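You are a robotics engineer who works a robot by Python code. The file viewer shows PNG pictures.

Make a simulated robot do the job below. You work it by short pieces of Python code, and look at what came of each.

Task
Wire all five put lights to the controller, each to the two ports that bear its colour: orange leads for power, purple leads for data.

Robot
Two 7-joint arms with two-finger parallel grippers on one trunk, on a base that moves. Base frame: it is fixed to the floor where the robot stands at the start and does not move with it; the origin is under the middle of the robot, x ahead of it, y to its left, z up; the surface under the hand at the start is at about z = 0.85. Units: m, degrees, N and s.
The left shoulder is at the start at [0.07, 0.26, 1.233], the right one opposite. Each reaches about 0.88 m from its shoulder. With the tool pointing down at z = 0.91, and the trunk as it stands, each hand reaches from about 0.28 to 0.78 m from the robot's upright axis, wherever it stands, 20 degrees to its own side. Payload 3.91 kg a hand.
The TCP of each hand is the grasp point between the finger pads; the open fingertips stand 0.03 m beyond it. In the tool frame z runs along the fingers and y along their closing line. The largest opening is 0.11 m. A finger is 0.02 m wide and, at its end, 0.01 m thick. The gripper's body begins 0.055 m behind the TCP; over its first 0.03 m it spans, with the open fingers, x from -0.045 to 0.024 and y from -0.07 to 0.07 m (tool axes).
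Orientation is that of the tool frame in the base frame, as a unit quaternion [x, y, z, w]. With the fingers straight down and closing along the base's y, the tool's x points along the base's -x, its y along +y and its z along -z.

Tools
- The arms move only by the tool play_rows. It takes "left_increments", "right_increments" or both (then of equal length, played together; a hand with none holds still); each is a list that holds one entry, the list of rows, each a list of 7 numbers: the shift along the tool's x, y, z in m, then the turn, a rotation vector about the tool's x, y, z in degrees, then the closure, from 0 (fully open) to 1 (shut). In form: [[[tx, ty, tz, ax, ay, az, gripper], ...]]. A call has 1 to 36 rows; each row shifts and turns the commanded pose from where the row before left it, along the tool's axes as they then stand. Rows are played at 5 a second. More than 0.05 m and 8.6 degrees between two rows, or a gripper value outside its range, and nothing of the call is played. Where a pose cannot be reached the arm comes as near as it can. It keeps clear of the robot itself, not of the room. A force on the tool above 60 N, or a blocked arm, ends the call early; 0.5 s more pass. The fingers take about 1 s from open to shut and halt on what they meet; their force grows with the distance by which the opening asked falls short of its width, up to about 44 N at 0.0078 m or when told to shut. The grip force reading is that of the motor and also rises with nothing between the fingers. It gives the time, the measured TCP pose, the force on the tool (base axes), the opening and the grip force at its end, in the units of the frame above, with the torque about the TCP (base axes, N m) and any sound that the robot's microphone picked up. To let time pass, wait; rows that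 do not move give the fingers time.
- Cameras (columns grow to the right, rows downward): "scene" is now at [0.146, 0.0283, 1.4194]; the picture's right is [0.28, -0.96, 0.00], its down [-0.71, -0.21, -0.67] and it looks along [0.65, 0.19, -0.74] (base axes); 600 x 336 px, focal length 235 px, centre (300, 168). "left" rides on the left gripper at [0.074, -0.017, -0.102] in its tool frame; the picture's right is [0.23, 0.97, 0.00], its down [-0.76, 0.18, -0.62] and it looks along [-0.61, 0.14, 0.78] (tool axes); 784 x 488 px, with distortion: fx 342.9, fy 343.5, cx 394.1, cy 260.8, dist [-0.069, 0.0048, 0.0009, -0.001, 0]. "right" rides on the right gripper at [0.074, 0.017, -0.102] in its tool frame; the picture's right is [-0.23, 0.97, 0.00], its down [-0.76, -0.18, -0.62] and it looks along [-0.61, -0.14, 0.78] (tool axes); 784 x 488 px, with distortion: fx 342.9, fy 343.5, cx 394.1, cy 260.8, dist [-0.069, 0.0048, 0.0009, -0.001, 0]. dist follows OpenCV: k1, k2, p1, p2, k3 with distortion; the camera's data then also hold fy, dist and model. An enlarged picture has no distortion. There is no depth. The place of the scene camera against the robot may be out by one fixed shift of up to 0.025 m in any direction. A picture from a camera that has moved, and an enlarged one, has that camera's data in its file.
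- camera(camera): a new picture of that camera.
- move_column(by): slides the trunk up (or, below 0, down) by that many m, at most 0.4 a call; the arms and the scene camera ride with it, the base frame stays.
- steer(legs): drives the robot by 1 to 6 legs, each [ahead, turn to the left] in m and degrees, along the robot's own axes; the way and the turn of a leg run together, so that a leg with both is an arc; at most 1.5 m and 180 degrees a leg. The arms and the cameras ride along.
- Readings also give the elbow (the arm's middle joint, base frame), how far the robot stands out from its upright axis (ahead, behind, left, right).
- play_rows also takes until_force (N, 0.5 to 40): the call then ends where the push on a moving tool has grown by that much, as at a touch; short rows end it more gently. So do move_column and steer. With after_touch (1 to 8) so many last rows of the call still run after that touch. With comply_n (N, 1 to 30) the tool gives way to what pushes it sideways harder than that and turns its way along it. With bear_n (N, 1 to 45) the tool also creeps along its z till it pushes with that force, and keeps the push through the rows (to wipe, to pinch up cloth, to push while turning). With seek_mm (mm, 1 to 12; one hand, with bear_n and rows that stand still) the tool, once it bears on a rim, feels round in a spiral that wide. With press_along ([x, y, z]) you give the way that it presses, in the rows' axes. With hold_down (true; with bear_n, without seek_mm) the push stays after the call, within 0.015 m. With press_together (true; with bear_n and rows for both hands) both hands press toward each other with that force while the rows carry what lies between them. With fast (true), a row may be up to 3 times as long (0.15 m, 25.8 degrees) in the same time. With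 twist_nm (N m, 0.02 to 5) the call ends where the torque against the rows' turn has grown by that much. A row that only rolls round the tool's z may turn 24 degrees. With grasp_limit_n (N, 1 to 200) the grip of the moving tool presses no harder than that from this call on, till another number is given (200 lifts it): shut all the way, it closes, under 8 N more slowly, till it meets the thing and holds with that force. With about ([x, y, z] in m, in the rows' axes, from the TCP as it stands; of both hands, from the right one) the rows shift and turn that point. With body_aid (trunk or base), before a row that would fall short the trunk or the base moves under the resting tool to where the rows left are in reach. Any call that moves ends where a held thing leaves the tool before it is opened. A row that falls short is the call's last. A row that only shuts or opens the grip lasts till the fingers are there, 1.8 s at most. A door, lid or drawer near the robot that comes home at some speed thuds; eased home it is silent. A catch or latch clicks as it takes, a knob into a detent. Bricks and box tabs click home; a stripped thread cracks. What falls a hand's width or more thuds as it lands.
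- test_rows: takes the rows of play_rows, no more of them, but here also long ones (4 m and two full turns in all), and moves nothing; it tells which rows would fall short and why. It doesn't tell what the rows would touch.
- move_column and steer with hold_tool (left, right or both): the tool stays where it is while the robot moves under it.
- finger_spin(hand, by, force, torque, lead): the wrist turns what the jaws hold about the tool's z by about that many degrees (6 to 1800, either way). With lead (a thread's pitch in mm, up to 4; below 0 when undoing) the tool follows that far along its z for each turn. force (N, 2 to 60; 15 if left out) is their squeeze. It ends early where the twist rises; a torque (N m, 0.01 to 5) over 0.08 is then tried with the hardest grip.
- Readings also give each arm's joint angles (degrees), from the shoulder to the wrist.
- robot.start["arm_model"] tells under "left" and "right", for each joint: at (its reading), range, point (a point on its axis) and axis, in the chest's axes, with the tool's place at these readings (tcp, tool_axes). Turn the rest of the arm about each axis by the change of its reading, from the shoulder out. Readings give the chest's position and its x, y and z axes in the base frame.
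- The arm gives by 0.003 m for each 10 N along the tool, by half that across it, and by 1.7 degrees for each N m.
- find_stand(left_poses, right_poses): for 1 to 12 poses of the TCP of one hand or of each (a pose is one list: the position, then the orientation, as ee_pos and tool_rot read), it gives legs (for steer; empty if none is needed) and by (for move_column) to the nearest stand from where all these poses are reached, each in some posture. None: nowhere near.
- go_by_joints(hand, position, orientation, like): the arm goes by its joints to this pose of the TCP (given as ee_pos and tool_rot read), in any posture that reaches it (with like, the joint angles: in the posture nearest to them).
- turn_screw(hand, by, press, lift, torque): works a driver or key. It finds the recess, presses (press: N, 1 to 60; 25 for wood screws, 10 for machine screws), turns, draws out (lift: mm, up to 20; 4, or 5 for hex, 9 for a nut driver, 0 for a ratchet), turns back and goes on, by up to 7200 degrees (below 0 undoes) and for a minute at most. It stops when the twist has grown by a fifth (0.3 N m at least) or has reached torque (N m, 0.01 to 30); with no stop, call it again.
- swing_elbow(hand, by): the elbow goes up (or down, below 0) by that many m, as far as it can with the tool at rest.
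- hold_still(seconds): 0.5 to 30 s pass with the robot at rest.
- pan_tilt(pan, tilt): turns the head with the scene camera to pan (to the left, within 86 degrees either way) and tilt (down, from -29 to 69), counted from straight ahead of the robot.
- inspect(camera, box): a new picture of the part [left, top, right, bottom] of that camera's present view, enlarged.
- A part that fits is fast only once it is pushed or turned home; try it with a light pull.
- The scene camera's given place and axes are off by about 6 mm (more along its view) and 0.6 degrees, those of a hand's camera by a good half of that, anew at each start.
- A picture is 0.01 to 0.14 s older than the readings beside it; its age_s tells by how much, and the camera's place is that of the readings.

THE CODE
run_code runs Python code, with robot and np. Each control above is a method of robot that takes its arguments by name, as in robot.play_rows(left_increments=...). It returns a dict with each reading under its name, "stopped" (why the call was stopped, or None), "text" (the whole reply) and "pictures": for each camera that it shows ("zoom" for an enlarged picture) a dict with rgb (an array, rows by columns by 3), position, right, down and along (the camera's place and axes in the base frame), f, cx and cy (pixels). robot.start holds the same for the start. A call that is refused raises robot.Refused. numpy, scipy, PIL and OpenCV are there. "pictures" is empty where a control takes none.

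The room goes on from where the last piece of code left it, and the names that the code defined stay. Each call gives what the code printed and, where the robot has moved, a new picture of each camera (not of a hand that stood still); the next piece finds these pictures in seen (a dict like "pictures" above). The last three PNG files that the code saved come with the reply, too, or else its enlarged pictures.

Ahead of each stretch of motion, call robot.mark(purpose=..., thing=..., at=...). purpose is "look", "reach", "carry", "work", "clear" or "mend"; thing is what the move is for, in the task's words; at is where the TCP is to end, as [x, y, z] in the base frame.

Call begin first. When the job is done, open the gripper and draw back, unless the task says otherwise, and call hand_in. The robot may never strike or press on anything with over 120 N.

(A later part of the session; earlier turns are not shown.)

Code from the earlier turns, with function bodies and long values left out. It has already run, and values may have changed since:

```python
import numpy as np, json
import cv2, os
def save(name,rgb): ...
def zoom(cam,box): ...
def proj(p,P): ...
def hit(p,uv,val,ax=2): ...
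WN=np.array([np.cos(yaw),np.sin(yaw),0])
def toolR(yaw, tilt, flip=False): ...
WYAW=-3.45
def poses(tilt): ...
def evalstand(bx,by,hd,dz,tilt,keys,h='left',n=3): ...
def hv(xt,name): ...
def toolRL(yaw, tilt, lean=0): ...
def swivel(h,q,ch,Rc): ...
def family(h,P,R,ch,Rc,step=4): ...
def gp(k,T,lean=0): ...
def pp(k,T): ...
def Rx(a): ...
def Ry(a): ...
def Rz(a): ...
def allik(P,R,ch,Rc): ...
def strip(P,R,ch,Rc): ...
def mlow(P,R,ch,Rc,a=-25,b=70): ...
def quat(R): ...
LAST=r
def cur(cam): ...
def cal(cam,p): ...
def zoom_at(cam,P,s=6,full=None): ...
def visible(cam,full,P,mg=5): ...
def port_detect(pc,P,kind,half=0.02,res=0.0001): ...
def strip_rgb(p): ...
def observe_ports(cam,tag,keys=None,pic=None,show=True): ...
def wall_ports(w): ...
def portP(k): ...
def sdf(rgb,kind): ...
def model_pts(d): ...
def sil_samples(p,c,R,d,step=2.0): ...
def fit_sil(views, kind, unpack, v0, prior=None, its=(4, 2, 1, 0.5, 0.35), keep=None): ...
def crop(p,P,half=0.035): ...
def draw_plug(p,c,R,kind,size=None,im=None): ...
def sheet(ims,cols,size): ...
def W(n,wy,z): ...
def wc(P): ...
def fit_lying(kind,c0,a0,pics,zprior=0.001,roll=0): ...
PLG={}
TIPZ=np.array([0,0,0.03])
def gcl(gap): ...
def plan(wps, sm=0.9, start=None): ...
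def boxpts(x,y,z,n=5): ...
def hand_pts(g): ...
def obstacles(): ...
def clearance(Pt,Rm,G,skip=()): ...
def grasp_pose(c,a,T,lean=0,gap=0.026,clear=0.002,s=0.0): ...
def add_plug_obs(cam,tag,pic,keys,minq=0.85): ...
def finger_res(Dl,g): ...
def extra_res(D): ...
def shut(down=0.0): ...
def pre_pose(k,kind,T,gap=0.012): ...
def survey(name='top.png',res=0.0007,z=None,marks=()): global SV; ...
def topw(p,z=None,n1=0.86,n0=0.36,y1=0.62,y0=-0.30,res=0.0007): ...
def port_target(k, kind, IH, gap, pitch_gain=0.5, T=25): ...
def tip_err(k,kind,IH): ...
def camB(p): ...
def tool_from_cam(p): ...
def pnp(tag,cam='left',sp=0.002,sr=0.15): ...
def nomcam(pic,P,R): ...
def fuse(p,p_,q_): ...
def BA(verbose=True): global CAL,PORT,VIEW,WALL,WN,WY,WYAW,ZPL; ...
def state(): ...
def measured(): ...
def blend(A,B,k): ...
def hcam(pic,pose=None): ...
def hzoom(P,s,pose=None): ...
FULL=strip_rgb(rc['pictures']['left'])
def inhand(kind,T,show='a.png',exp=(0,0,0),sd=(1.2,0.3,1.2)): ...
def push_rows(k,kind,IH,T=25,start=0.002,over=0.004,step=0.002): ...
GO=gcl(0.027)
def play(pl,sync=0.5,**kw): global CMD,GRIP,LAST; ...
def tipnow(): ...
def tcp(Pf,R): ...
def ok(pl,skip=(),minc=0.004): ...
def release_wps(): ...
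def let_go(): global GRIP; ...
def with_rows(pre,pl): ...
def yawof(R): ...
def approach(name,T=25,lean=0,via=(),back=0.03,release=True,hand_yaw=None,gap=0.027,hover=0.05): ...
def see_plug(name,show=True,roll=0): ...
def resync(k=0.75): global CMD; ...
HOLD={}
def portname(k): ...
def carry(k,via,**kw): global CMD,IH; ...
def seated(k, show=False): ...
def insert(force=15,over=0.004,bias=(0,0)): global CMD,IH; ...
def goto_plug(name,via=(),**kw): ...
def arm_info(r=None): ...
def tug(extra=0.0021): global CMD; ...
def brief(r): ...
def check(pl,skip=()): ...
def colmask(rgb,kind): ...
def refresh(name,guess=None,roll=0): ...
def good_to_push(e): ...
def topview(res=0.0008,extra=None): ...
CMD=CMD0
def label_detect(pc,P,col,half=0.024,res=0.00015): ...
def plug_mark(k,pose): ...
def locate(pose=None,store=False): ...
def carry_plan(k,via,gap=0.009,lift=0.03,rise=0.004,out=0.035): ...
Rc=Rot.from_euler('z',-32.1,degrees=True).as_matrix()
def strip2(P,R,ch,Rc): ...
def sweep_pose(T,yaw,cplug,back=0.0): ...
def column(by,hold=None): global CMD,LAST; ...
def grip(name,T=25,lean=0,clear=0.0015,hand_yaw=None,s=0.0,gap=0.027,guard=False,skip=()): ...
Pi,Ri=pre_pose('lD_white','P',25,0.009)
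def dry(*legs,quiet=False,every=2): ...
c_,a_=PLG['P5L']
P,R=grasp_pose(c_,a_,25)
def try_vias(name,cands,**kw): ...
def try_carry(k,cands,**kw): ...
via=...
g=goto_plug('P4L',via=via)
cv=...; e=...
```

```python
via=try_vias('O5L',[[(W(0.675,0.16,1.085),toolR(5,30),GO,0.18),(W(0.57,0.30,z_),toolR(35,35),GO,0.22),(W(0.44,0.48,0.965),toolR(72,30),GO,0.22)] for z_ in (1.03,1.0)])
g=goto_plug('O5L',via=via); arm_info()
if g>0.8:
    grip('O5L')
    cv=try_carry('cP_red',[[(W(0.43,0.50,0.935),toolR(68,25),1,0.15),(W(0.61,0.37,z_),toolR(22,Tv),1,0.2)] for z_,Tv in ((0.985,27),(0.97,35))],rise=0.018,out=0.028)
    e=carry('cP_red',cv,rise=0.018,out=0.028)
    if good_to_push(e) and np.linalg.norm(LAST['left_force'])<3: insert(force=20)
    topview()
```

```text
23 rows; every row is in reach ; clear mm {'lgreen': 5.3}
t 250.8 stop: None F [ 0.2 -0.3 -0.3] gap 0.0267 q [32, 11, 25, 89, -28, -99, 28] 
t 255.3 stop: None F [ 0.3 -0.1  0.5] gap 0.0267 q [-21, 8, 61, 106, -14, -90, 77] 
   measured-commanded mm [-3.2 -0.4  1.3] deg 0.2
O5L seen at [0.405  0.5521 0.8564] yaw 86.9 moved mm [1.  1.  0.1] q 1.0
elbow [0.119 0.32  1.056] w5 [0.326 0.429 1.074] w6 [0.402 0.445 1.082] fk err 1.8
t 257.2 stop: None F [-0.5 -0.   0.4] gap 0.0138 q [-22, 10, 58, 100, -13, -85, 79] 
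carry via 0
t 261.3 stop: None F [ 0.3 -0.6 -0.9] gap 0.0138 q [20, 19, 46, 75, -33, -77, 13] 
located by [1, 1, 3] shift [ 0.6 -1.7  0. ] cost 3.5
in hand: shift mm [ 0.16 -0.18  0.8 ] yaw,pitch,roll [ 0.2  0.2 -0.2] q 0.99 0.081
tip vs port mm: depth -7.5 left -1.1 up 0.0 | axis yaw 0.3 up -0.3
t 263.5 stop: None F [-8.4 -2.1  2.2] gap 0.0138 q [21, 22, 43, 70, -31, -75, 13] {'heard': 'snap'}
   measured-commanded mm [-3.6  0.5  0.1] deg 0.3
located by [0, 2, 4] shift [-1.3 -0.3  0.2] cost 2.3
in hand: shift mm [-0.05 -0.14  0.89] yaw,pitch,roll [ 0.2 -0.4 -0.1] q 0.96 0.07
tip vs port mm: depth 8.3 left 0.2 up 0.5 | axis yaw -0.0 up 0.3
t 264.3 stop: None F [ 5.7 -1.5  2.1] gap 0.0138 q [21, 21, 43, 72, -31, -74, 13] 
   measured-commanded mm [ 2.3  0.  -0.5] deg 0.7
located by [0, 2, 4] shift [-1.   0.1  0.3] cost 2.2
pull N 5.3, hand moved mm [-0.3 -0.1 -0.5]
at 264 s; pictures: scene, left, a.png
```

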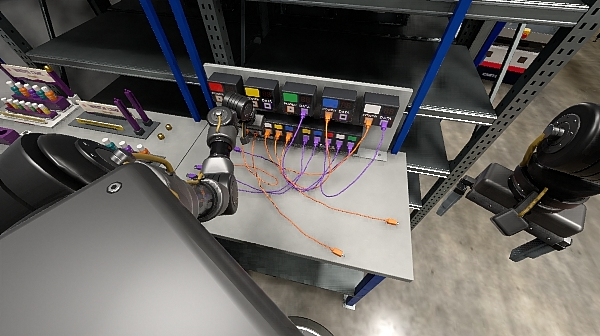

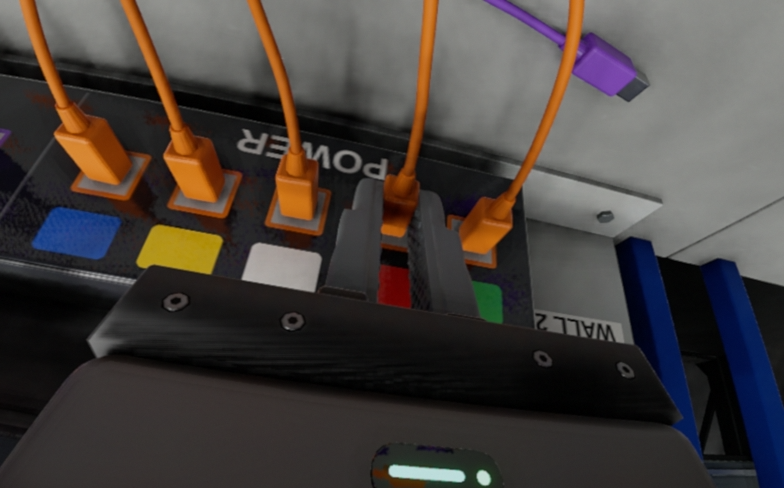

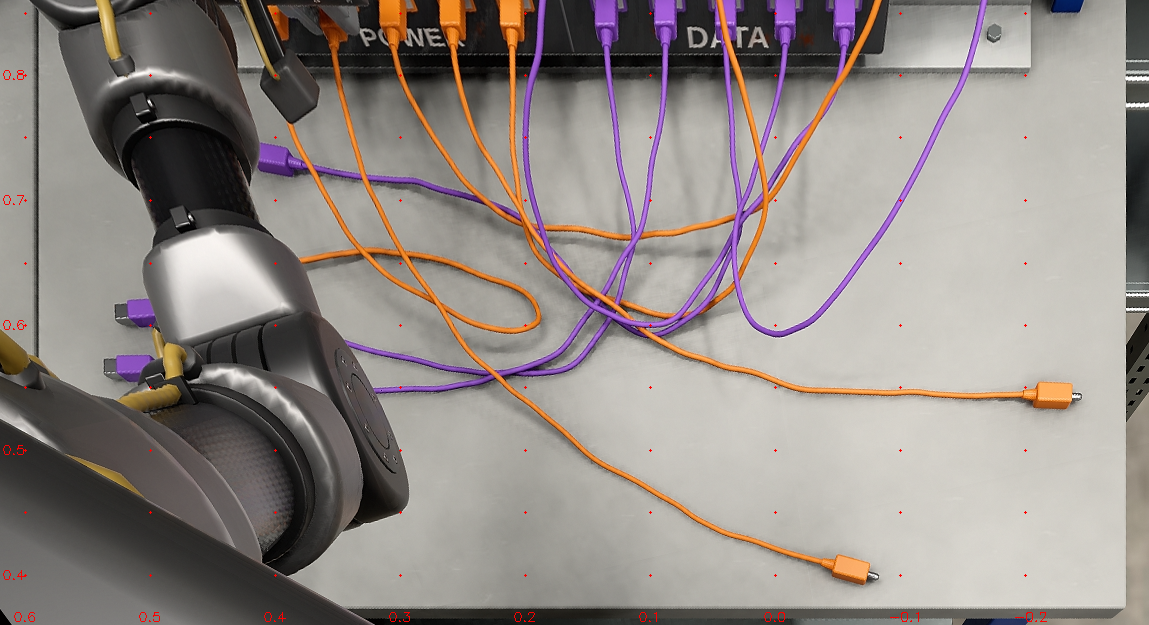

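```python
pc=hcam(FULL); c1=hit(pc,(604,66),ZPL); print(wc(c1)); PLG['P1L']=(c1,74); see_plug('P1L',show=False); see_plug('P1L'); c_,a_=PLG['P1L']; c2=np.array(LAST['chest position'])
for T in (10,13,16):
    for lean in (0,4,7):
        P,R=grasp_pose(c_,a_,T,lean); print(T,lean,clearance([P-R@TIPZ],[R],[GO],skip=('table',)),strip2(P-R@TIPZ,R,c2,Rc))
    print('   port',strip2(*pp('lD_red',T),c2,Rc))
```

```text
[0.7297 0.4015 0.8563]
P1L seen at [0.7298 0.4003 0.8564] yaw 76.0 moved mm [ 0.  -1.2  0.1] q 0.83
P1L seen at [0.7298 0.4003 0.8564] yaw 76.0 moved mm [-0.   0.   0.1] q 0.82
10 0 {'ctrl': 9.5, 'plug_cP_green': 1.0} 677889998899988766555443...240
10 4 {'ctrl': 15.6, 'plug_cP_green': 5.0} 677999998999998766654320.1441.
10 7 {'plug_cP_green': 9.3} 6789999999999877665321..1353..
   port ....022220.........01235620000
13 0 {'ctrl': 9.5, 'plug_cP_white': 18.6, 'plug_cP_green': 2.0} 677899998899998877665554331340
13 4 {'ctrl': 16.2, 'plug_cP_green': 4.3} 66789999999999876654320.02441.
13 7 {'plug_cP_green': 8.6} 6778999999999987654310.013530.
   port .....1220.........012356400110
16 0 {'ctrl': 9.5, 'plug_cP_white': 14.4, 'plug_cP_green': 0.8, 'plug_cP_red': 16.3} 6678999998899998776654321.0440
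16 4 {'ctrl': 16.0, 'plug_cP_green': 4.7, 'plug_cP_red': 18.8} 6677899999999998765321..02441.
16 7 {'plug_cP_green': 8.8} 667889999999998865321..024530.
   port .....032.........0123467211111
at 264 s; pictures: a.png
```

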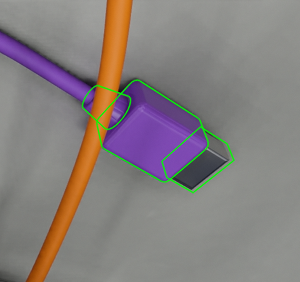

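```python
P,R=grasp_pose(c_,a_,15,7); Pi,Ri=pre_pose('lD_red','P',15,0.009)
via=[(W(0.715,0.34,0.985),toolR(15,22),GO,0.15),(W(0.705,0.39,0.955),toolRL(65,16,6),GO,0.15)]
cv=[(W(0.71,0.405,0.94),toolRL(62,16,5),1,0.12),(W(0.70,0.405,1.02),toolR(20,18),1,0.13)]
if dry(release_wps()+via+[(P-R[:,2]*0.03,R,GO,0.1)],[(P,R,GO,0.1)],[(P-R[:,2]*0.03,R,1,0.1)]+cv+[(Pi-WN*0.035,Ri,1,0.15),(Pi+WN*0.02,Ri,1,0.1)]):
    g=goto_plug('P1L',via=via,T=15,lean=7,hover=0.025); arm_info()
```

```text
21 every row is in reach {'ctrl': 6.3, 'lred': 5.3, 'plug_cP_green': 8.9}
19 rows; every row is in reach ; clear mm {'ctrl': 6.2, 'plug_cP_green': 9.0}
t 266.0 stop: None F [-0.4  0.6 -0.1] gap 0.0266 q [21, 21, 43, 72, -31, -74, 13] 
t 269.6 stop: None F [-0.   0.3  0.9] gap 0.0266 q [17, 26, 30, 67, 3, -84, 70] 
   measured-commanded mm [-1.4  2.  -0.5] deg 0.7
P1L seen at [0.7316 0.4005 0.8564] yaw 76.2 moved mm [1.8 0.2 0.1] q 0.76
elbow [0.383 0.292 1.099] w5 [0.614 0.329 1.089] w6 [0.69  0.343 1.097] fk err 0.8
at 270 s; pictures: scene, left, a.png
```

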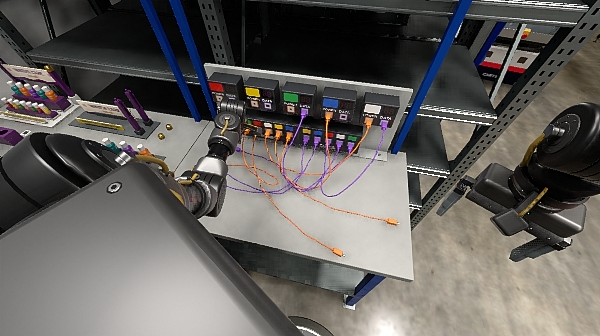

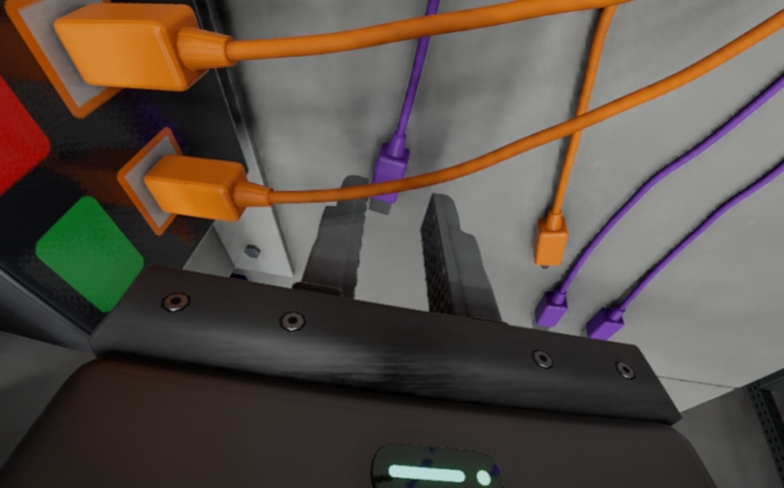

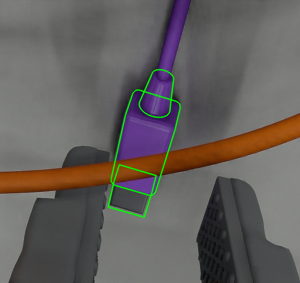

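```python
grip('P1L',T=15,lean=7,clear=0.0008,guard=True)
IH=inhand('P',15,exp=HOLD['exp'],sd=(2,0.3,2))
e=carry('lD_red',cv)
```

```text
4 rows; every row is in reach ; clear mm {'plug_cP_green': 6.7}
t 271.4 stop: None F [0.5 0.7 1.1] gap 0.0266 q [19, 26, 30, 58, 3, -77, 70] 
fingertips over plug axis mm [-0.8 -0.5 -1. ]
t 272.2 stop: None F [-0.   0.3  0.2] gap 0.0137 q [19, 26, 30, 58, 3, -77, 70] 
   measured-commanded mm [-1.9 -0.5  0.2] deg 0.3
in hand: shift mm [ 0.69 -0.1   1.58] yaw,pitch,roll [-0.2  0.   0.2] q 0.76 0.124
18 rows; every row is in reach ; clear mm {'plug_cP_green': 6.7}
t 278.2 stop: None F [-0.1 -0.6 -1.3] gap 0.0137 q [45, 73, -38, 64, -77, -17, 100] 
   measured-commanded mm [-1.3  0.6 -0.5] deg 0.6
located by [2, 5, 4] shift [-0.1  0.4 -0. ] cost 4.6
in hand: shift mm [ 1.26 -0.09  1.31] yaw,pitch,roll [ 0.3  0.3 -0.1] q 0.93 0.048
tip vs port mm: depth -9.0 left 0.6 up -0.2 | axis yaw 0.3 up -0.4
at 278 s; pictures: scene, left, a.png
```

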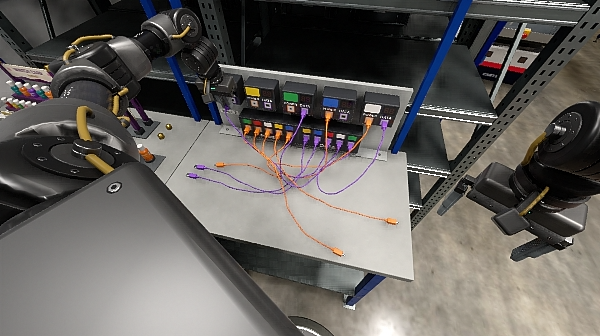

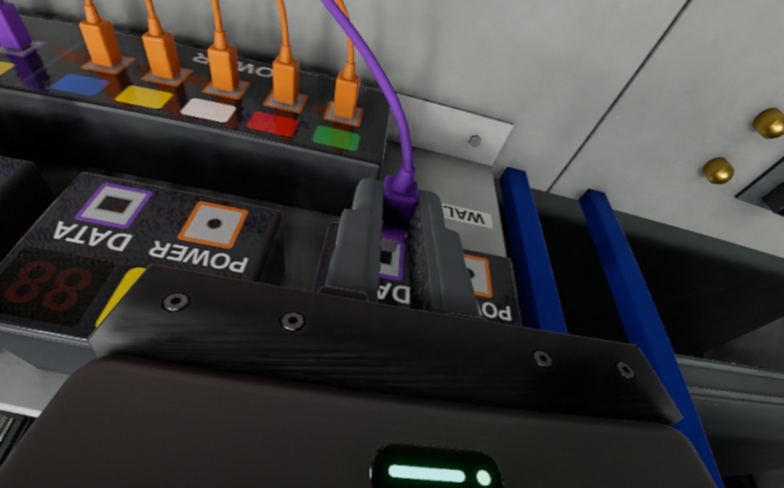

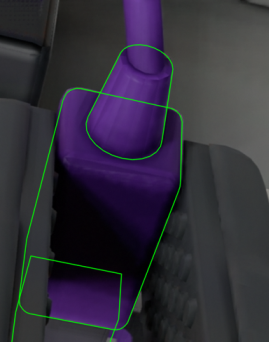

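```python
insert(force=20); arm_info(); topview(0.0007)
```

```text
t 280.7 stop: None F [-9.2 -0.7 -1.7] gap 0.0137 q [52, 68, -40, 53, -78, -21, 93] {'heard': 'snap'}
   measured-commanded mm [-3.5  0.4 -0.4] deg 0.7
located by [3, 4, 0] shift [-0.3 -0.2  0.6] cost 2.3
in hand: shift mm [ 1.21 -0.03  1.36] yaw,pitch,roll [ 0.4  0.3 -0.4] q 0.97 0.049
tip vs port mm: depth 11.8 left 0.4 up -0.2 | axis yaw 0.3 up -0.9
t 281.6 stop: None F [ 0.3  2.4 -1.1] gap 0.0137 q [51, 69, -40, 56, -77, -20, 95] 
   measured-commanded mm [ 1.9  0.2 -0.7] deg 0.3
located by [3, 3, 0] shift [-0.5 -0.1  0.5] cost 1.9
pull N 0.2, hand moved mm [-0.2 -0.1 -0.4]
elbow [0.471 0.433 1.328] w5 [0.705 0.426 1.331] w6 [0.722 0.4   1.26 ] fk err 1.3
at 282 s; pictures: scene, left, a.png
```

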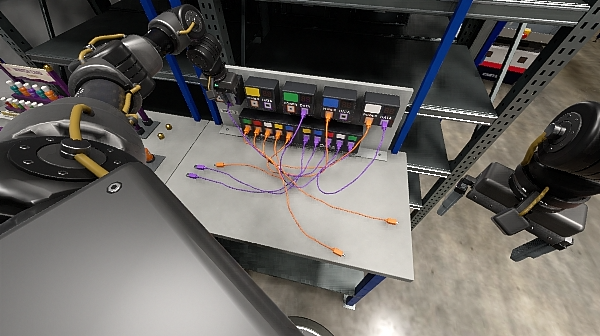

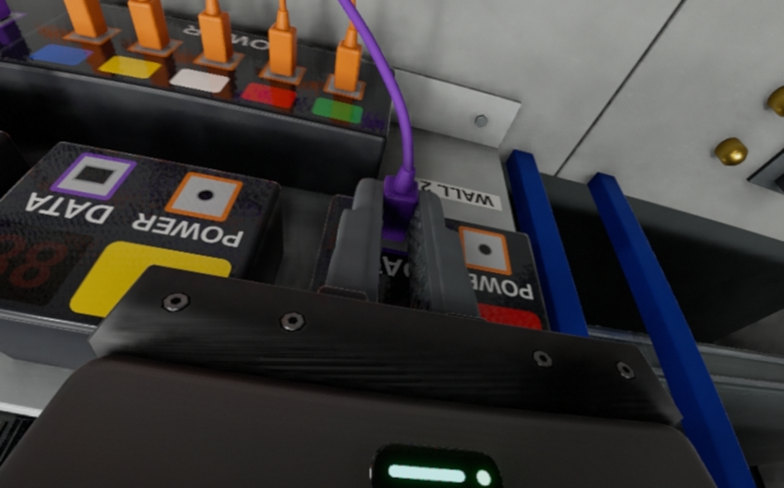

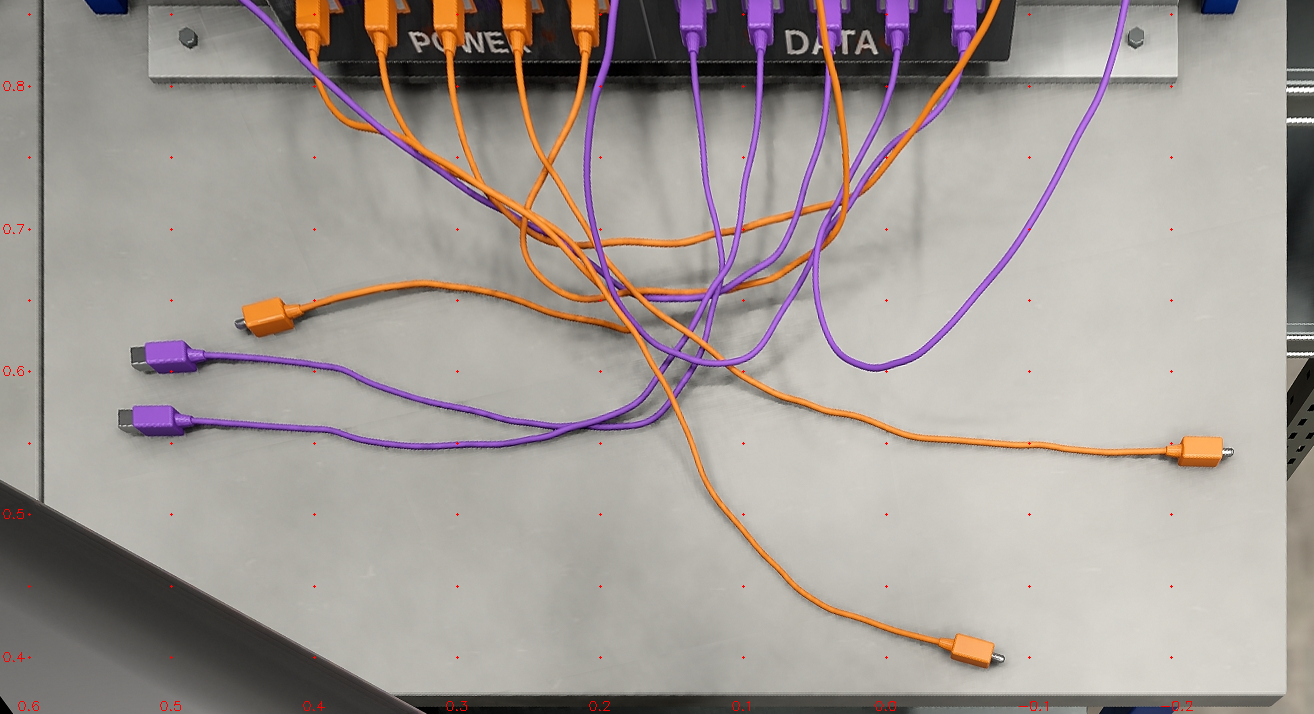

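```python
u=proj(SV,np.array([W(0.79,0.42,0.95),W(0.54,0.05,0.85),W(0.54,0.42,0.85),W(0.79,0.05,0.95)])); x0,y0=u.min(0).astype(int); x1,y1=u.max(0).astype(int)
save('a.png',cv2.resize(SV['rgb'][y0:y1,x0:x1],None,fx=2,fy=2,interpolation=cv2.INTER_CUBIC))
save('b.png',zoom('left',[0,0,400,250])['rgb'])
```

```text
at 282 s; pictures: a.png, b.png
```

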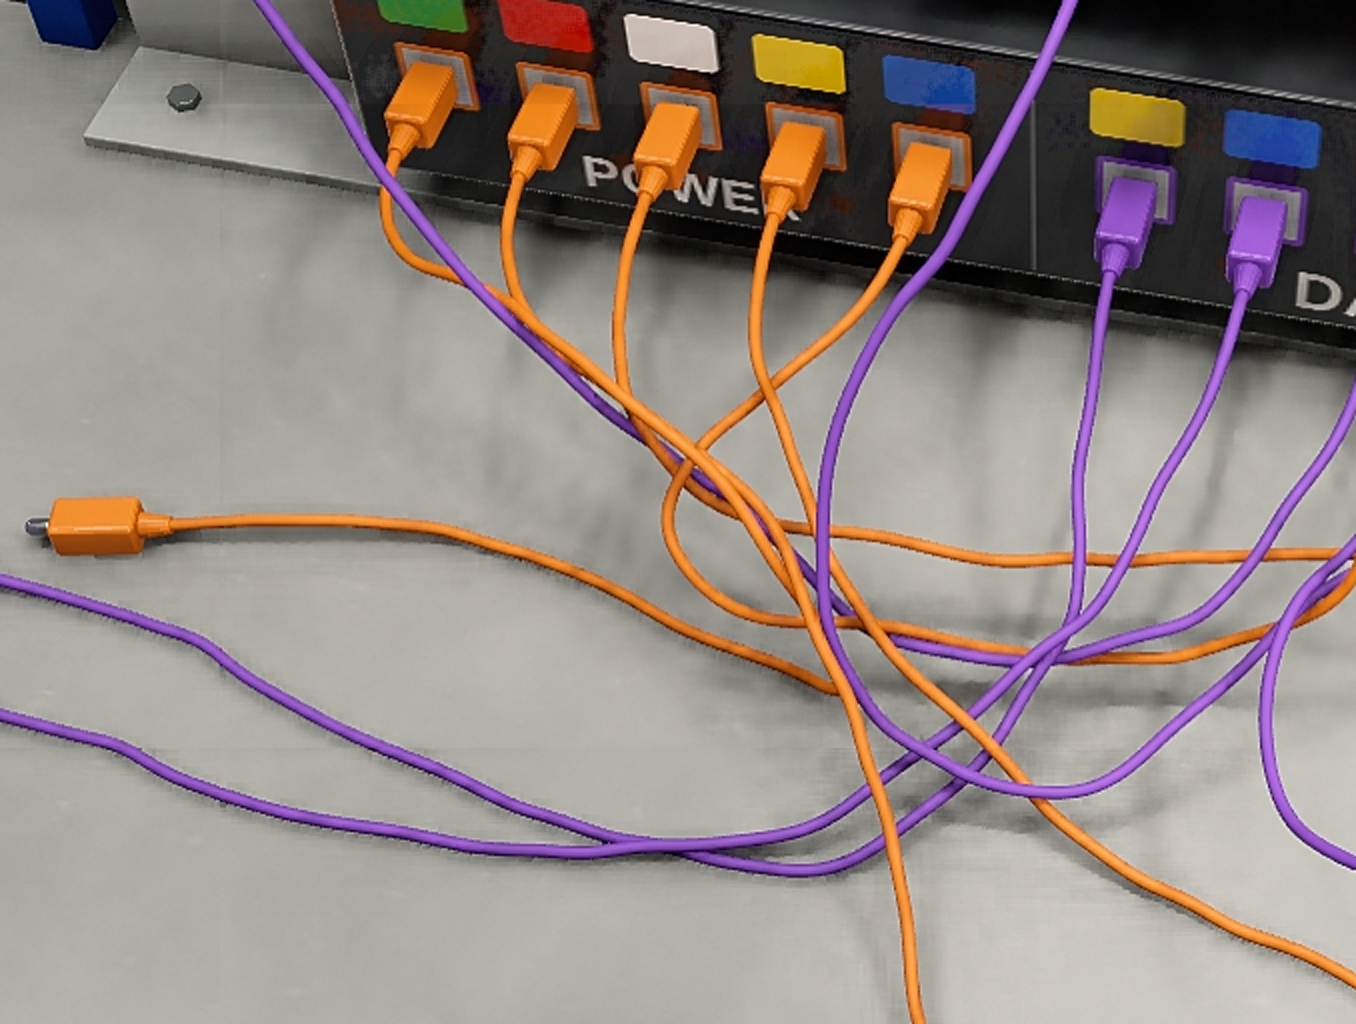

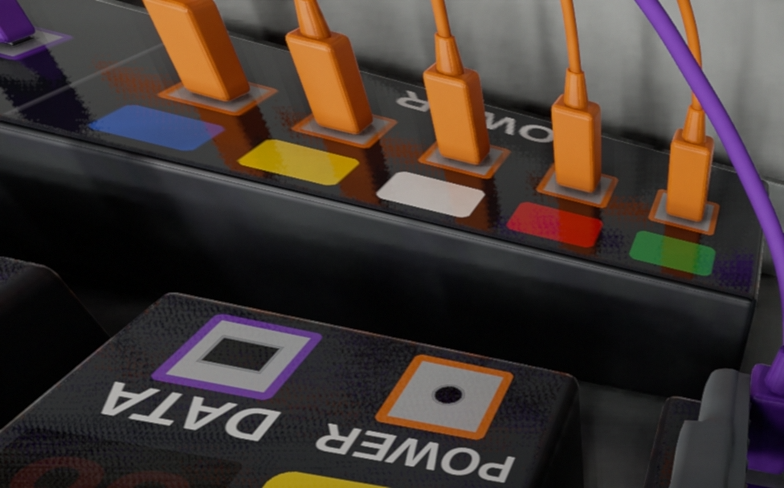

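```python
refresh('O3L',guess=(0.636,0.433,97)); c_,a_=PLG['O3L']
cands=[[(W(0.68,0.42,1.085),toolR(5,20),GO,0.15),(W(0.615,0.45,z_),toolR(y_,Tv),GO,0.18),(W(0.615,0.44,0.945),toolRL(80,22,4),GO,0.18)] for z_,y_,Tv in ((1.01,40,28),(0.99,25,35),(0.98,15,40))]
via=try_vias('O3L',cands,T=20,lean=4,hand_yaw=a_-7,hover=0.03)
g=goto_plug('O3L',via=via,T=20,lean=4,hand_yaw=a_-7,hover=0.03); arm_info()
```

```text
O3L scene: [0.636 0.431] 101.6 moved 2.0 q 0.83
Traceback (most recent call last):
  File "code79", line 4, in <module>
    via=try_vias('O3L',cands,T=20,lean=4,hand_yaw=a_-7,hover=0.03)
  File "code72", line 6, in try_vias
    raise RuntimeError('no via')
RuntimeError: no via
at 282 s; pictures: scene, 1298_zoom.png
```

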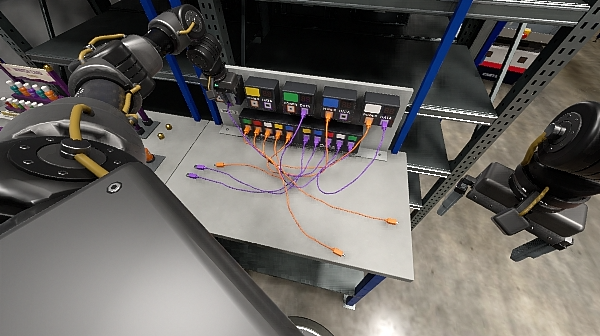

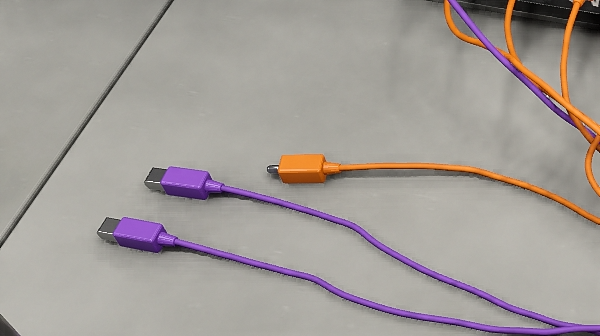

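```python
import itertools
kw=dict(T=20,lean=4,hand_yaw=a_-7,hover=0.03); found=[]
for n_,y_,z_,yw,Tv in itertools.product((0.66,0.62),(0.47,0.42),(0.98,0.94),(0,25),(25,35,45)):
    v=[(W(0.685,0.43,1.08),toolR(0,20),GO,0.15),(W(n_,y_,z_),toolR(yw,Tv),GO,0.18),(W(0.62,0.45,0.925),toolRL(70,24,3),GO,0.18)]
    pl,at=approach('O3L',via=v,**kw); t=robot.test_rows(left_increments=[pl[0][:36]])['text']
    if t.startswith('every'): found.append((len(pl[0]),n_,y_,z_,yw,Tv,v))
print(len(found),[f[:6] for f in found][:12]); print(t[:300]); save('a.png',np.zeros((8,8,3)))
```

```text
0 []
left hand would fall short: row 18, 19, 20, 21, 22 (row 18: joint 5, 7 at its end (1 is at the shoulder); short by 0.001 m and 3.0 degrees; another posture of the arm reaches the last pose; with body_aid the robot looks for a place from which the rows are in reach)
at 282 s; pictures: scene, a.png
```

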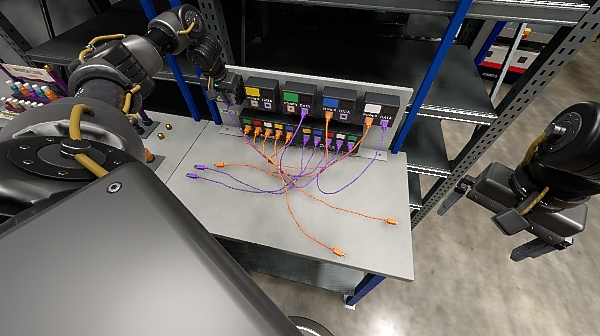

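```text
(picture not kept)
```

```python
Pv,Rv=W(0.655,0.46,0.975),toolR(10,30); print(strip2(Pv-Rv@TIPZ,Rv,c2,Rc))
pl=with_rows(let_go(),plan(release_wps()+[(W(0.68,0.43,1.07),toolR(0,20),GO,0.15),(Pv,Rv,GO,0.18)])); ok(pl,skip=('plug_lD_red',))
robot.mark(purpose='clear',thing='plug in the '+portname('lD_red'),at=CMD[0].tolist()); play(pl[0][:2],sync=0)
robot.mark(purpose='reach',thing='orange plug on the bench',at=tcp(*grasp_pose(c_,a_-7,20,4))); play(pl[0][2:]); arm_info()
LAST=robot.swing_elbow(hand='left',by=float(1.09-LAST['left_elbow'][2])); brief(LAST); arm_info(); resync(0.7)
v=[(W(0.625,0.45,0.94),toolRL(65,24,3),GO,0.18)]
g=goto_plug('O3L',via=v,release=False,**kw); arm_info()
```

```text
....460....0123456776429997432
13 rows; every row is in reach ; clear mm {'lred': 5.8}
t 282.9 stop: None F [ 0.1 -0.7  0.1] gap 0.0268 q [51, 69, -40, 56, -78, -20, 95] 
t 285.5 stop: None F [-0.4  0.2  0.5] gap 0.0268 q [18, 94, -66, 98, -20, -24, 131] 
   measured-commanded mm [-2.1  1.4  0.6] deg 0.1
elbow [0.382 0.52  1.412] w5 [0.524 0.454 1.238] w6 [0.546 0.435 1.166] fk err 1.3
t 288.4 stop: None F [ 0.2  0.9 -1.1] gap 0.0268 q [94, 95, -135, 98, -27, -25, 127] {'left hand out of reach, approached as far as the arm can': 'row 1'}
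elbow [0.36  0.532 1.389] w5 [0.523 0.457 1.238] w6 [0.546 0.436 1.167] fk err 0.5
16 rows; left hand would fall short: row 9, 10, 11, 12, 13 (row 9: joint 5, 7 at its end (1 is at the shoulder); short by 0.004 m and 5.0 degrees; another posture of the arm reaches the last pose; with body_aid the robot looks for a place from which the rows are in reach) ; clear mm {}
Traceback (most recent call last):
  File "code81", line 8, in <module>
    g=goto_plug('O3L',via=v,release=False,**kw); arm_info()
  File "code39", line 3, in goto_plug
    last=HOLD.get('port'); pl,at=approach(name,via=via,**kw); ok(pl,skip=('plug_%s'%last,))
                                                              ~~^^^^^^^^^^^^^^^^^^^^^^^^^^^
  File "code35", line 19, in ok
    if not good or bad or cl.get('table',9)<-0.5: raise RuntimeError('path not ok %s'%bad)
                                                  ^^^^^^^^^^^^^^^^^^^^^^^^^^^^^^^^^^^^^^^^
RuntimeError: path not ok {}
at 288 s; pictures: scene, left
```

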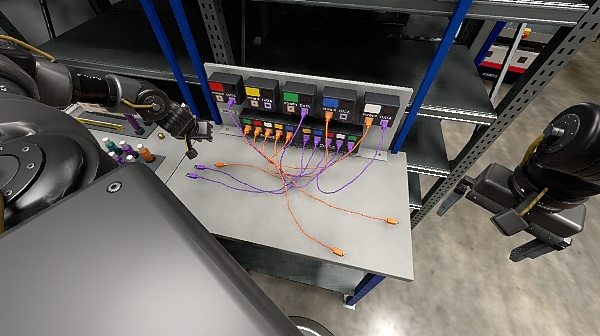

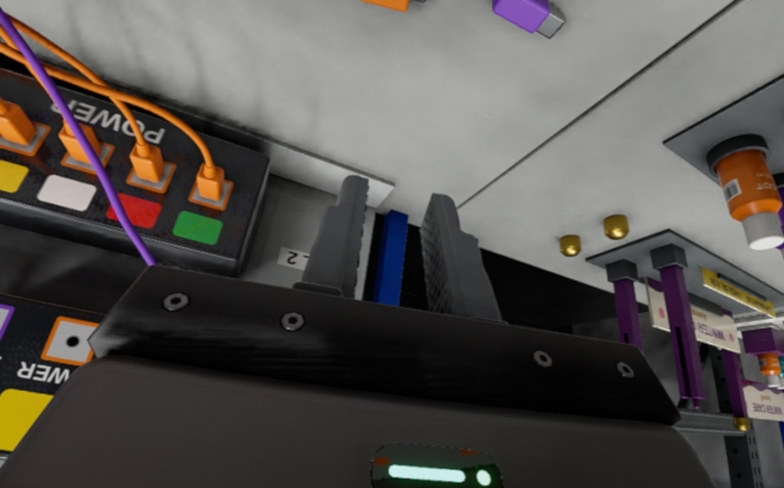

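```python
def conn(P,R,a=8,b=130):
    Q,m,sw,E=allik(P,R,c2,Rc); o=[]
    for s in range(a,b,8):
        k=(sw>=s)&(sw<s+8)&(Q[:,6]>-100); o.append(m[k].max() if k.any() else -1)
    return min(o)
res_=[]
for n_,y_,z_,yw,Tv in itertools.product((0.64,0.68,0.71),(0.45,0.49),(0.90,0.93,0.96),(-20,-5,10),(25,35)):
    R=toolR(yw,Tv); P=W(n_,y_,z_)-R@TIPZ; res_.append((round(conn(P,R)),n_,y_,z_,yw,Tv))
res_.sort(reverse=True); print(res_[:25]); print([r_ for r_ in res_ if r_[1]==0.64][:6], [r_ for r_ in res_ if r_[1]==0.68][:8])
print(swivel('left',LAST['left_joint angles'],c2,Rc))
```

```text
[(45, 0.71, 0.45, 0.9, 10, 35), (43, 0.71, 0.49, 0.9, 10, 35), (42, 0.68, 0.45, 0.9, 10, 35), (39, 0.68, 0.49, 0.9, 10, 35), (38, 0.71, 0.45, 0.93, 10, 35), (37, 0.71, 0.49, 0.93, 10, 35), (34, 0.68, 0.45, 0.93, 10, 35), (32, 0.71, 0.49, 0.9, -5, 35), (32, 0.71, 0.45, 0.9, -5, 35), (31, 0.68, 0.49, 0.93, 10, 35), (31, 0.64, 0.45, 0.9, 10, 35), (30, 0.71, 0.49, 0.9, 10, 25), (29, 0.71, 0.49, 0.96, 10, 35), (29, 0.71, 0.45, 0.9, 10, 25), (28, 0.71, 0.45, 0.96, 10, 35), (27, 0.68, 0.49, 0.9, -5, 35), (27, 0.68, 0.45, 0.9, -5, 35), (26, 0.68, 0.49, 0.9, 10, 25), (25, 0.71, 0.49, 0.93, -5, 35), (25, 0.71, 0.49, 0.9, -5, 25), (25, 0.71, 0.45, 0.93, -5, 35), (25, 0.68, 0.45, 0.9, 10, 25), (25, 0.64, 0.49, 0.9, 10, 35), (24, 0.71, 0.45, 0.9, -5, 25), (23, 0.71, 0.49, 0.93, 10, 25)]
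[(31, 0.64, 0.45, 0.9, 10, 35), (25, 0.64, 0.49, 0.9, 10, 35), (21, 0.64, 0.45, 0.93, 10, 35), (20, 0.64, 0.49, 0.9, 10, 25), (19, 0.64, 0.49, 0.9, -5, 35), (19, 0.64, 0.45, 0.9, 10, 25)] [(42, 0.68, 0.45, 0.9, 10, 35), (39, 0.68, 0.49, 0.9, 10, 35), (34, 0.68, 0.45, 0.93, 10, 35), (31, 0.68, 0.49, 0.93, 10, 35), (27, 0.68, 0.49, 0.9, -5, 35), (27, 0.68, 0.45, 0.9, -5, 35), (26, 0.68, 0.49, 0.9, 10, 25), (25, 0.68, 0.45, 0.9, 10, 25)]
127.93535339105324
at 288 s; pictures: none, as the robot has not moved
```

```python
Pv,Rv=W(0.675,0.47,0.92),toolR(15,33); print(strip2(Pv-Rv@TIPZ,Rv,c2,Rc),conn(Pv-Rv@TIPZ,Rv))
assert conn(Pv-Rv@TIPZ,Rv)>15
play(ok(plan([(Pv,Rv,GO,0.12)])))
LAST=robot.swing_elbow(hand='left',by=float(1.09-LAST['left_elbow'][2])); brief(LAST); arm_info(); resync(0.7)
v=[(W(0.64,0.455,0.925),toolRL(60,26,3),GO,0.18)]
g=goto_plug('O3L',via=v,release=False,**kw); arm_info()
```

```text
88778899999988999999999994.... 35.532864230157315
t 290.1 stop: None F [ 1.7 -0.4 -0.1] gap 0.0268 q [84, 84, -141, 90, -11, -26, 138] 
   measured-commanded mm [ 1.1 -2.3  0.2] deg 0.4
t 293.5 stop: None F [ 0.  -0.3  0.3] gap 0.0268 q [-26, 79, -10, 89, -25, -29, 122] {'left hand out of reach, approached as far as the arm can': 'row 1'}
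elbow [0.359 0.523 1.315] w5 [0.533 0.456 1.173] w6 [0.562 0.432 1.105] fk err 1.9
t 298.7 stop: None F [-0.5 -0.8  0.2] gap 0.0268 q [5, 26, 32, 82, -12, -97, 103] 
O3L seen at [0.6365 0.4317 0.8565] yaw 100.8 moved mm [0.5 0.7 0.2] q 1.0
elbow [0.323 0.326 1.071] w5 [0.555 0.353 1.083] w6 [0.632 0.344 1.091] fk err 2.1
at 299 s; pictures: scene, left, a.png
```

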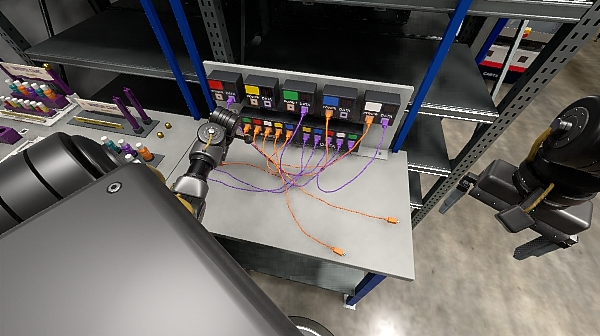

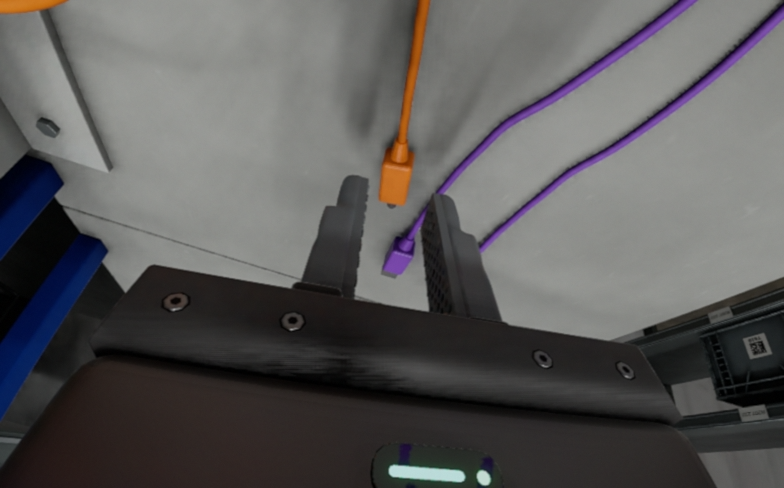

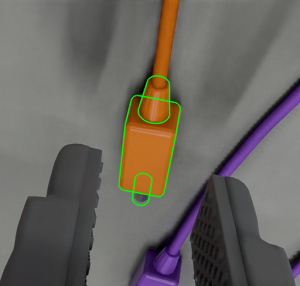

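```python
print(LAST['chest position'],LAST['head pan, tilt'],LAST['robot x, y, heading'])
c_,a_=PLG['O3L']; grip('O3L',T=20,lean=3,hand_yaw=a_-5,gap=0.023,clear=0.0015)
cv=try_carry('lP_green',[[(W(0.615,0.41,0.935),toolR(72,24),1,0.14),(W(0.60,0.30,z_),toolR(35,Tv),1,0.18),(W(0.665,0.20,1.05),toolR(3,Tw),1,0.18)] for z_,Tv,Tw in ((1.0,33,28),(0.985,40,33),(0.98,30,22))])
e=carry('lP_green',cv)
if good_to_push(e) and np.linalg.norm(LAST['left_force'])<3: insert(force=20)
topview()
```

```text
[-0.0001, -0.0, 1.4] [42.0, 51.9] [-0.0024, -0.0018, -31.8]
t 300.6 stop: None F [-0.3 -0.4 -0.1] gap 0.0137 q [6, 27, 31, 74, -10, -92, 104] 
   measured-commanded mm [ 0.9 -0.9 -0.8] deg 0.4
0 left hand would fall short: row 16, 17, 18 (row 16: the arm would meet the robot's body; short by 0.029 m and 6.0 degrees; another posture o
1 left hand would fall short: row 16, 17, 18 (row 16: the arm would meet the robot's body; short by 0.005 m and 1.0 degrees; another posture o
2 left hand would fall short: row 15, 16, 17 (row 15: the arm would meet the robot's body; short by 0.02 m and 5.0 degrees; another posture of
Traceback (most recent call last):
  File "code84", line 4, in <module>
    cv=try_carry('lP_green',[[(W(0.615,0.41,0.935),toolR(72,24),1,0.14),(W(0.60,0.30,z_),toolR(35,Tv),1,0.18),(W(0.665,0.20,1.05),toolR(3,Tw),1,0.18)] for z_,Tv,Tw in ((1.0,33,28),(0.985,40,33),(0.98,30,22))])
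  File "code72", line 13, in try_carry
    raise RuntimeError('no carry')
RuntimeError: no carry
at 301 s; pictures: scene, left
```

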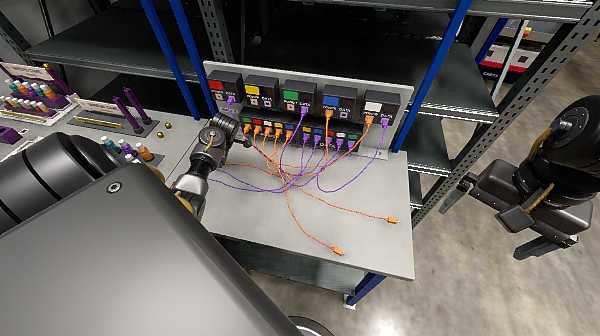

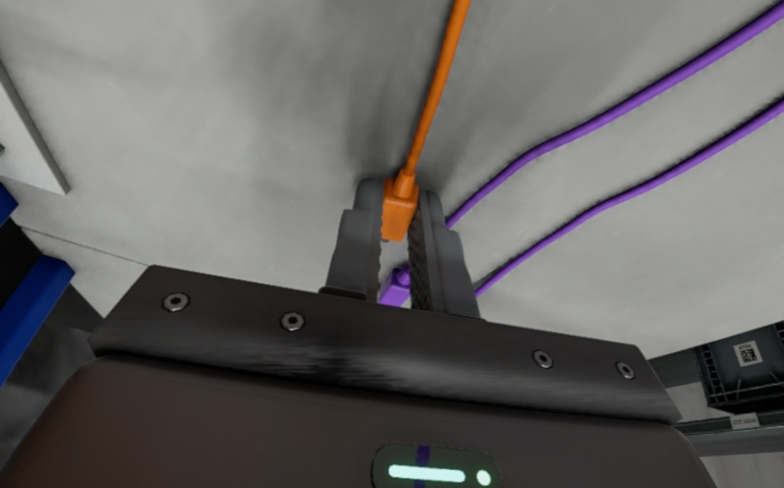

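```python
robot.mark(purpose='carry',thing='orange lead to the '+portname('lP_green'),at=tcp(*pre_pose('lP_green','O',20,0.009)))
column(0.028); c2=np.array(LAST['chest position'])
kwc=dict(lift=0.005,out=0.02,rise=0.0)
cv=try_carry('lP_green',[[(W(0.615,0.41,0.94),toolR(70,25),1,0.14),(W(0.605,0.30,z_),toolR(35,Tv),1,0.18),(W(n_,0.20,1.04),toolR(3,Tw),1,0.18)] for z_,Tv,n_,Tw in ((0.995,35,0.67,32),(0.985,40,0.68,35),(0.985,42,0.69,38))],**kwc)
e=carry('lP_green',cv,**kwc)
if good_to_push(e) and np.linalg.norm(LAST['left_force'])<3: insert(force=20)
topview()
```

```text
t 301.7 stop: None F [ 0.1 -0.2  0.2] gap 0.0137 q [6, 27, 32, 74, -15, -92, 107] 
chest [0.0015, -0.0005, 1.4274] tip [0.6382 0.4306 0.883 ]
carry via 0
t 305.8 stop: None F [-0.3 -0.2  0.5] gap 0.0137 q [32, 10, 36, 89, -36, -103, 24] 
located by [4, 7, 0] shift [-0.2 -0.1  0.1] cost 6.4
in hand: shift mm [ 1.44 -0.28  1.79] yaw,pitch,roll [ 0.4 -0.2  0.3] q 0.93 0.054
tip vs port mm: depth -8.7 left -0.4 up 0.7 | axis yaw 0.3 up -0.1
t 307.9 stop: None F [-9.4 -0.2 -1.1] gap 0.0137 q [33, 13, 34, 84, -35, -100, 25] {'heard': 'snap'}
   measured-commanded mm [-4.5  0.6  0.5] deg 0.3
located by [2, 6, 4] shift [ 0.5 -0.9 -0. ] cost 6.4
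in hand: shift mm [ 1.19 -0.21  2.01] yaw,pitch,roll [ 0.6 -0.6  0.3] q 0.99 0.053
tip vs port mm: depth 9.0 left -0.0 up 0.7 | axis yaw 0.5 up 0.2
t 308.8 stop: None F [3.4 0.8 0.2] gap 0.0137 q [32, 13, 34, 85, -35, -100, 25] 
   measured-commanded mm [1.1 0.1 0. ] deg 0.7
located by [2, 6, 4] shift [ 0.2 -0.5  0. ] cost 7.1
pull N 2.7, hand moved mm [-0.5 -0.1 -0.4]
at 309 s; pictures: scene, right, left, a.png
```

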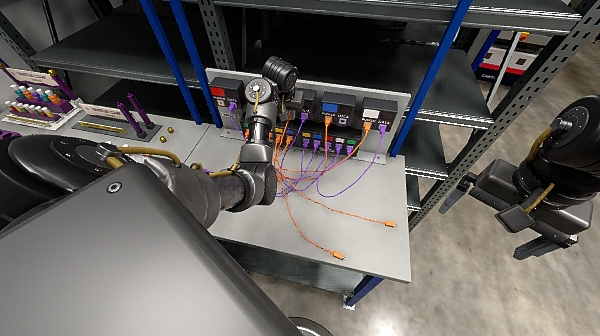

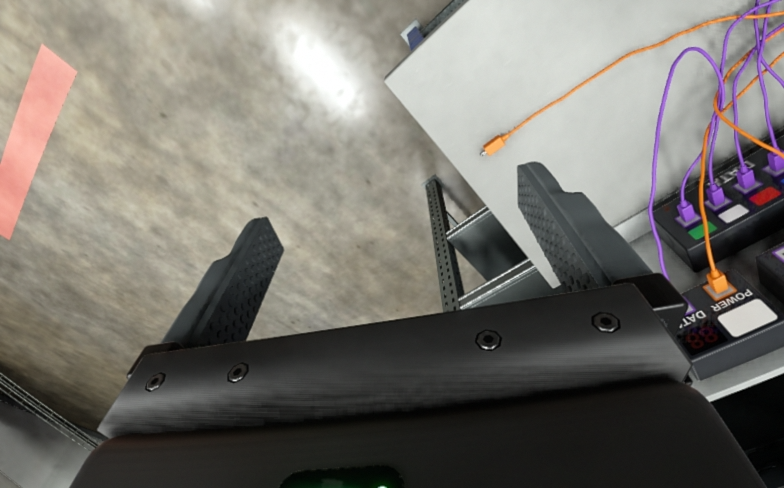

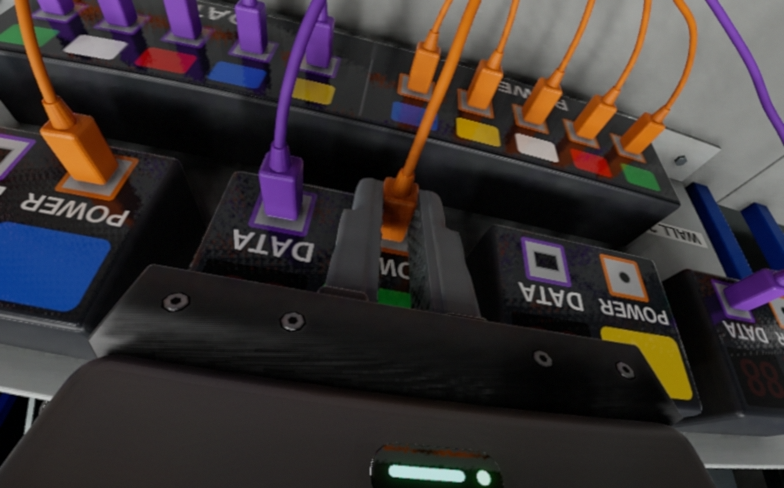

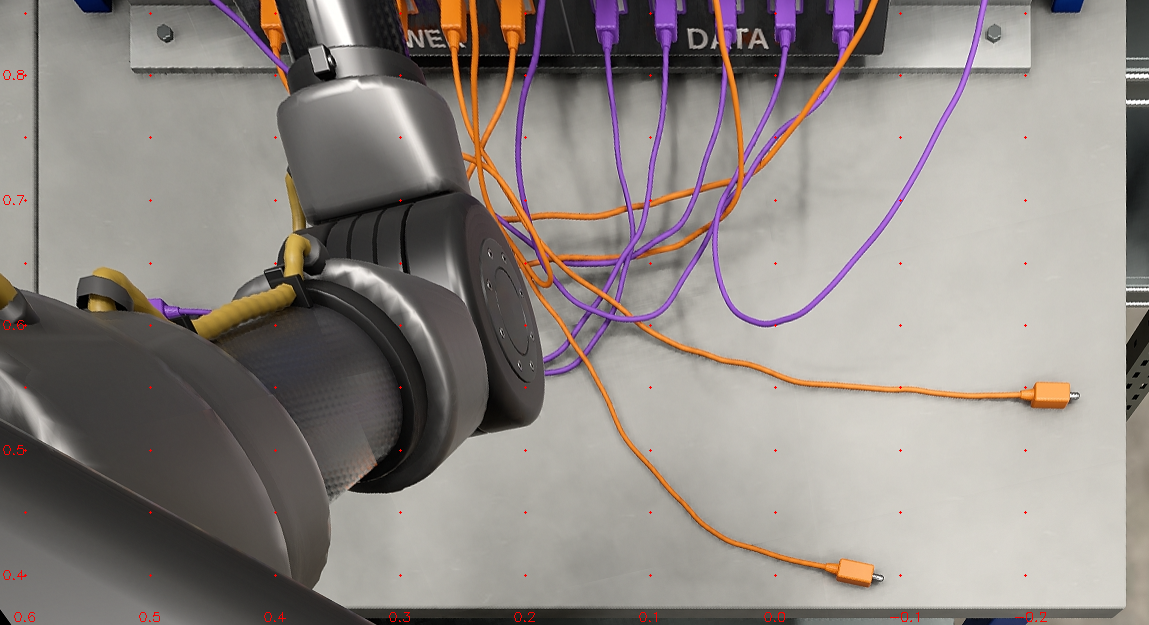

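```python
refresh('O5R',guess=(0.402,-0.063,-105))
via=try_vias('O5R',[[(W(0.69,0.17,1.08),toolR(-5,28),GO,0.15),(W(0.57,0.11,z_),toolR(yw,Tv),GO,0.2),(W(0.44,-0.0,0.96),toolR(-82,28),GO,0.22)] for z_,yw,Tv in ((1.02,-30,35),(1.0,-20,40),(0.99,-40,35),(0.98,-10,40))])
g=goto_plug('O5R',via=via); arm_info()
if g>0.8:
    grip('O5R')
    cv=try_carry('lP_red',[[(W(0.44,-0.02,0.94),toolR(-78,25),1,0.15),(W(0.55,0.18,z_),toolR(-30,Tv),1,0.2),(W(0.665,0.41,1.05),toolR(-5,Tw),1,0.2)] for z_,Tv,Tw in ((1.02,28,27),(1.0,35,32))])
    e=carry('lP_red',cv); arm_info()
    if good_to_push(e) and np.linalg.norm(LAST['left_force'])<3: insert(force=20)
    topview()
```

```text
O5R scene: [ 0.4011 -0.0635] -105.1 moved 1.0 q 0.92
Traceback (most recent call last):
  File "code86", line 3, in <module>
    via=try_vias('O5R',[[(W(0.69,0.17,1.08),toolR(-5,28),GO,0.15),(W(0.57,0.11,z_),toolR(yw,Tv),GO,0.2),(W(0.44,-0.0,0.96),toolR(-82,28),GO,0.22)] for z_,yw,Tv in ((1.02,-30,35),(1.0,-20,40),(0.99,-40,35),(0.98,-10,40))])
  File "code72", line 6, in try_vias
    raise RuntimeError('no via')
RuntimeError: no via
at 309 s; pictures: scene, 1459_zoom.png
```

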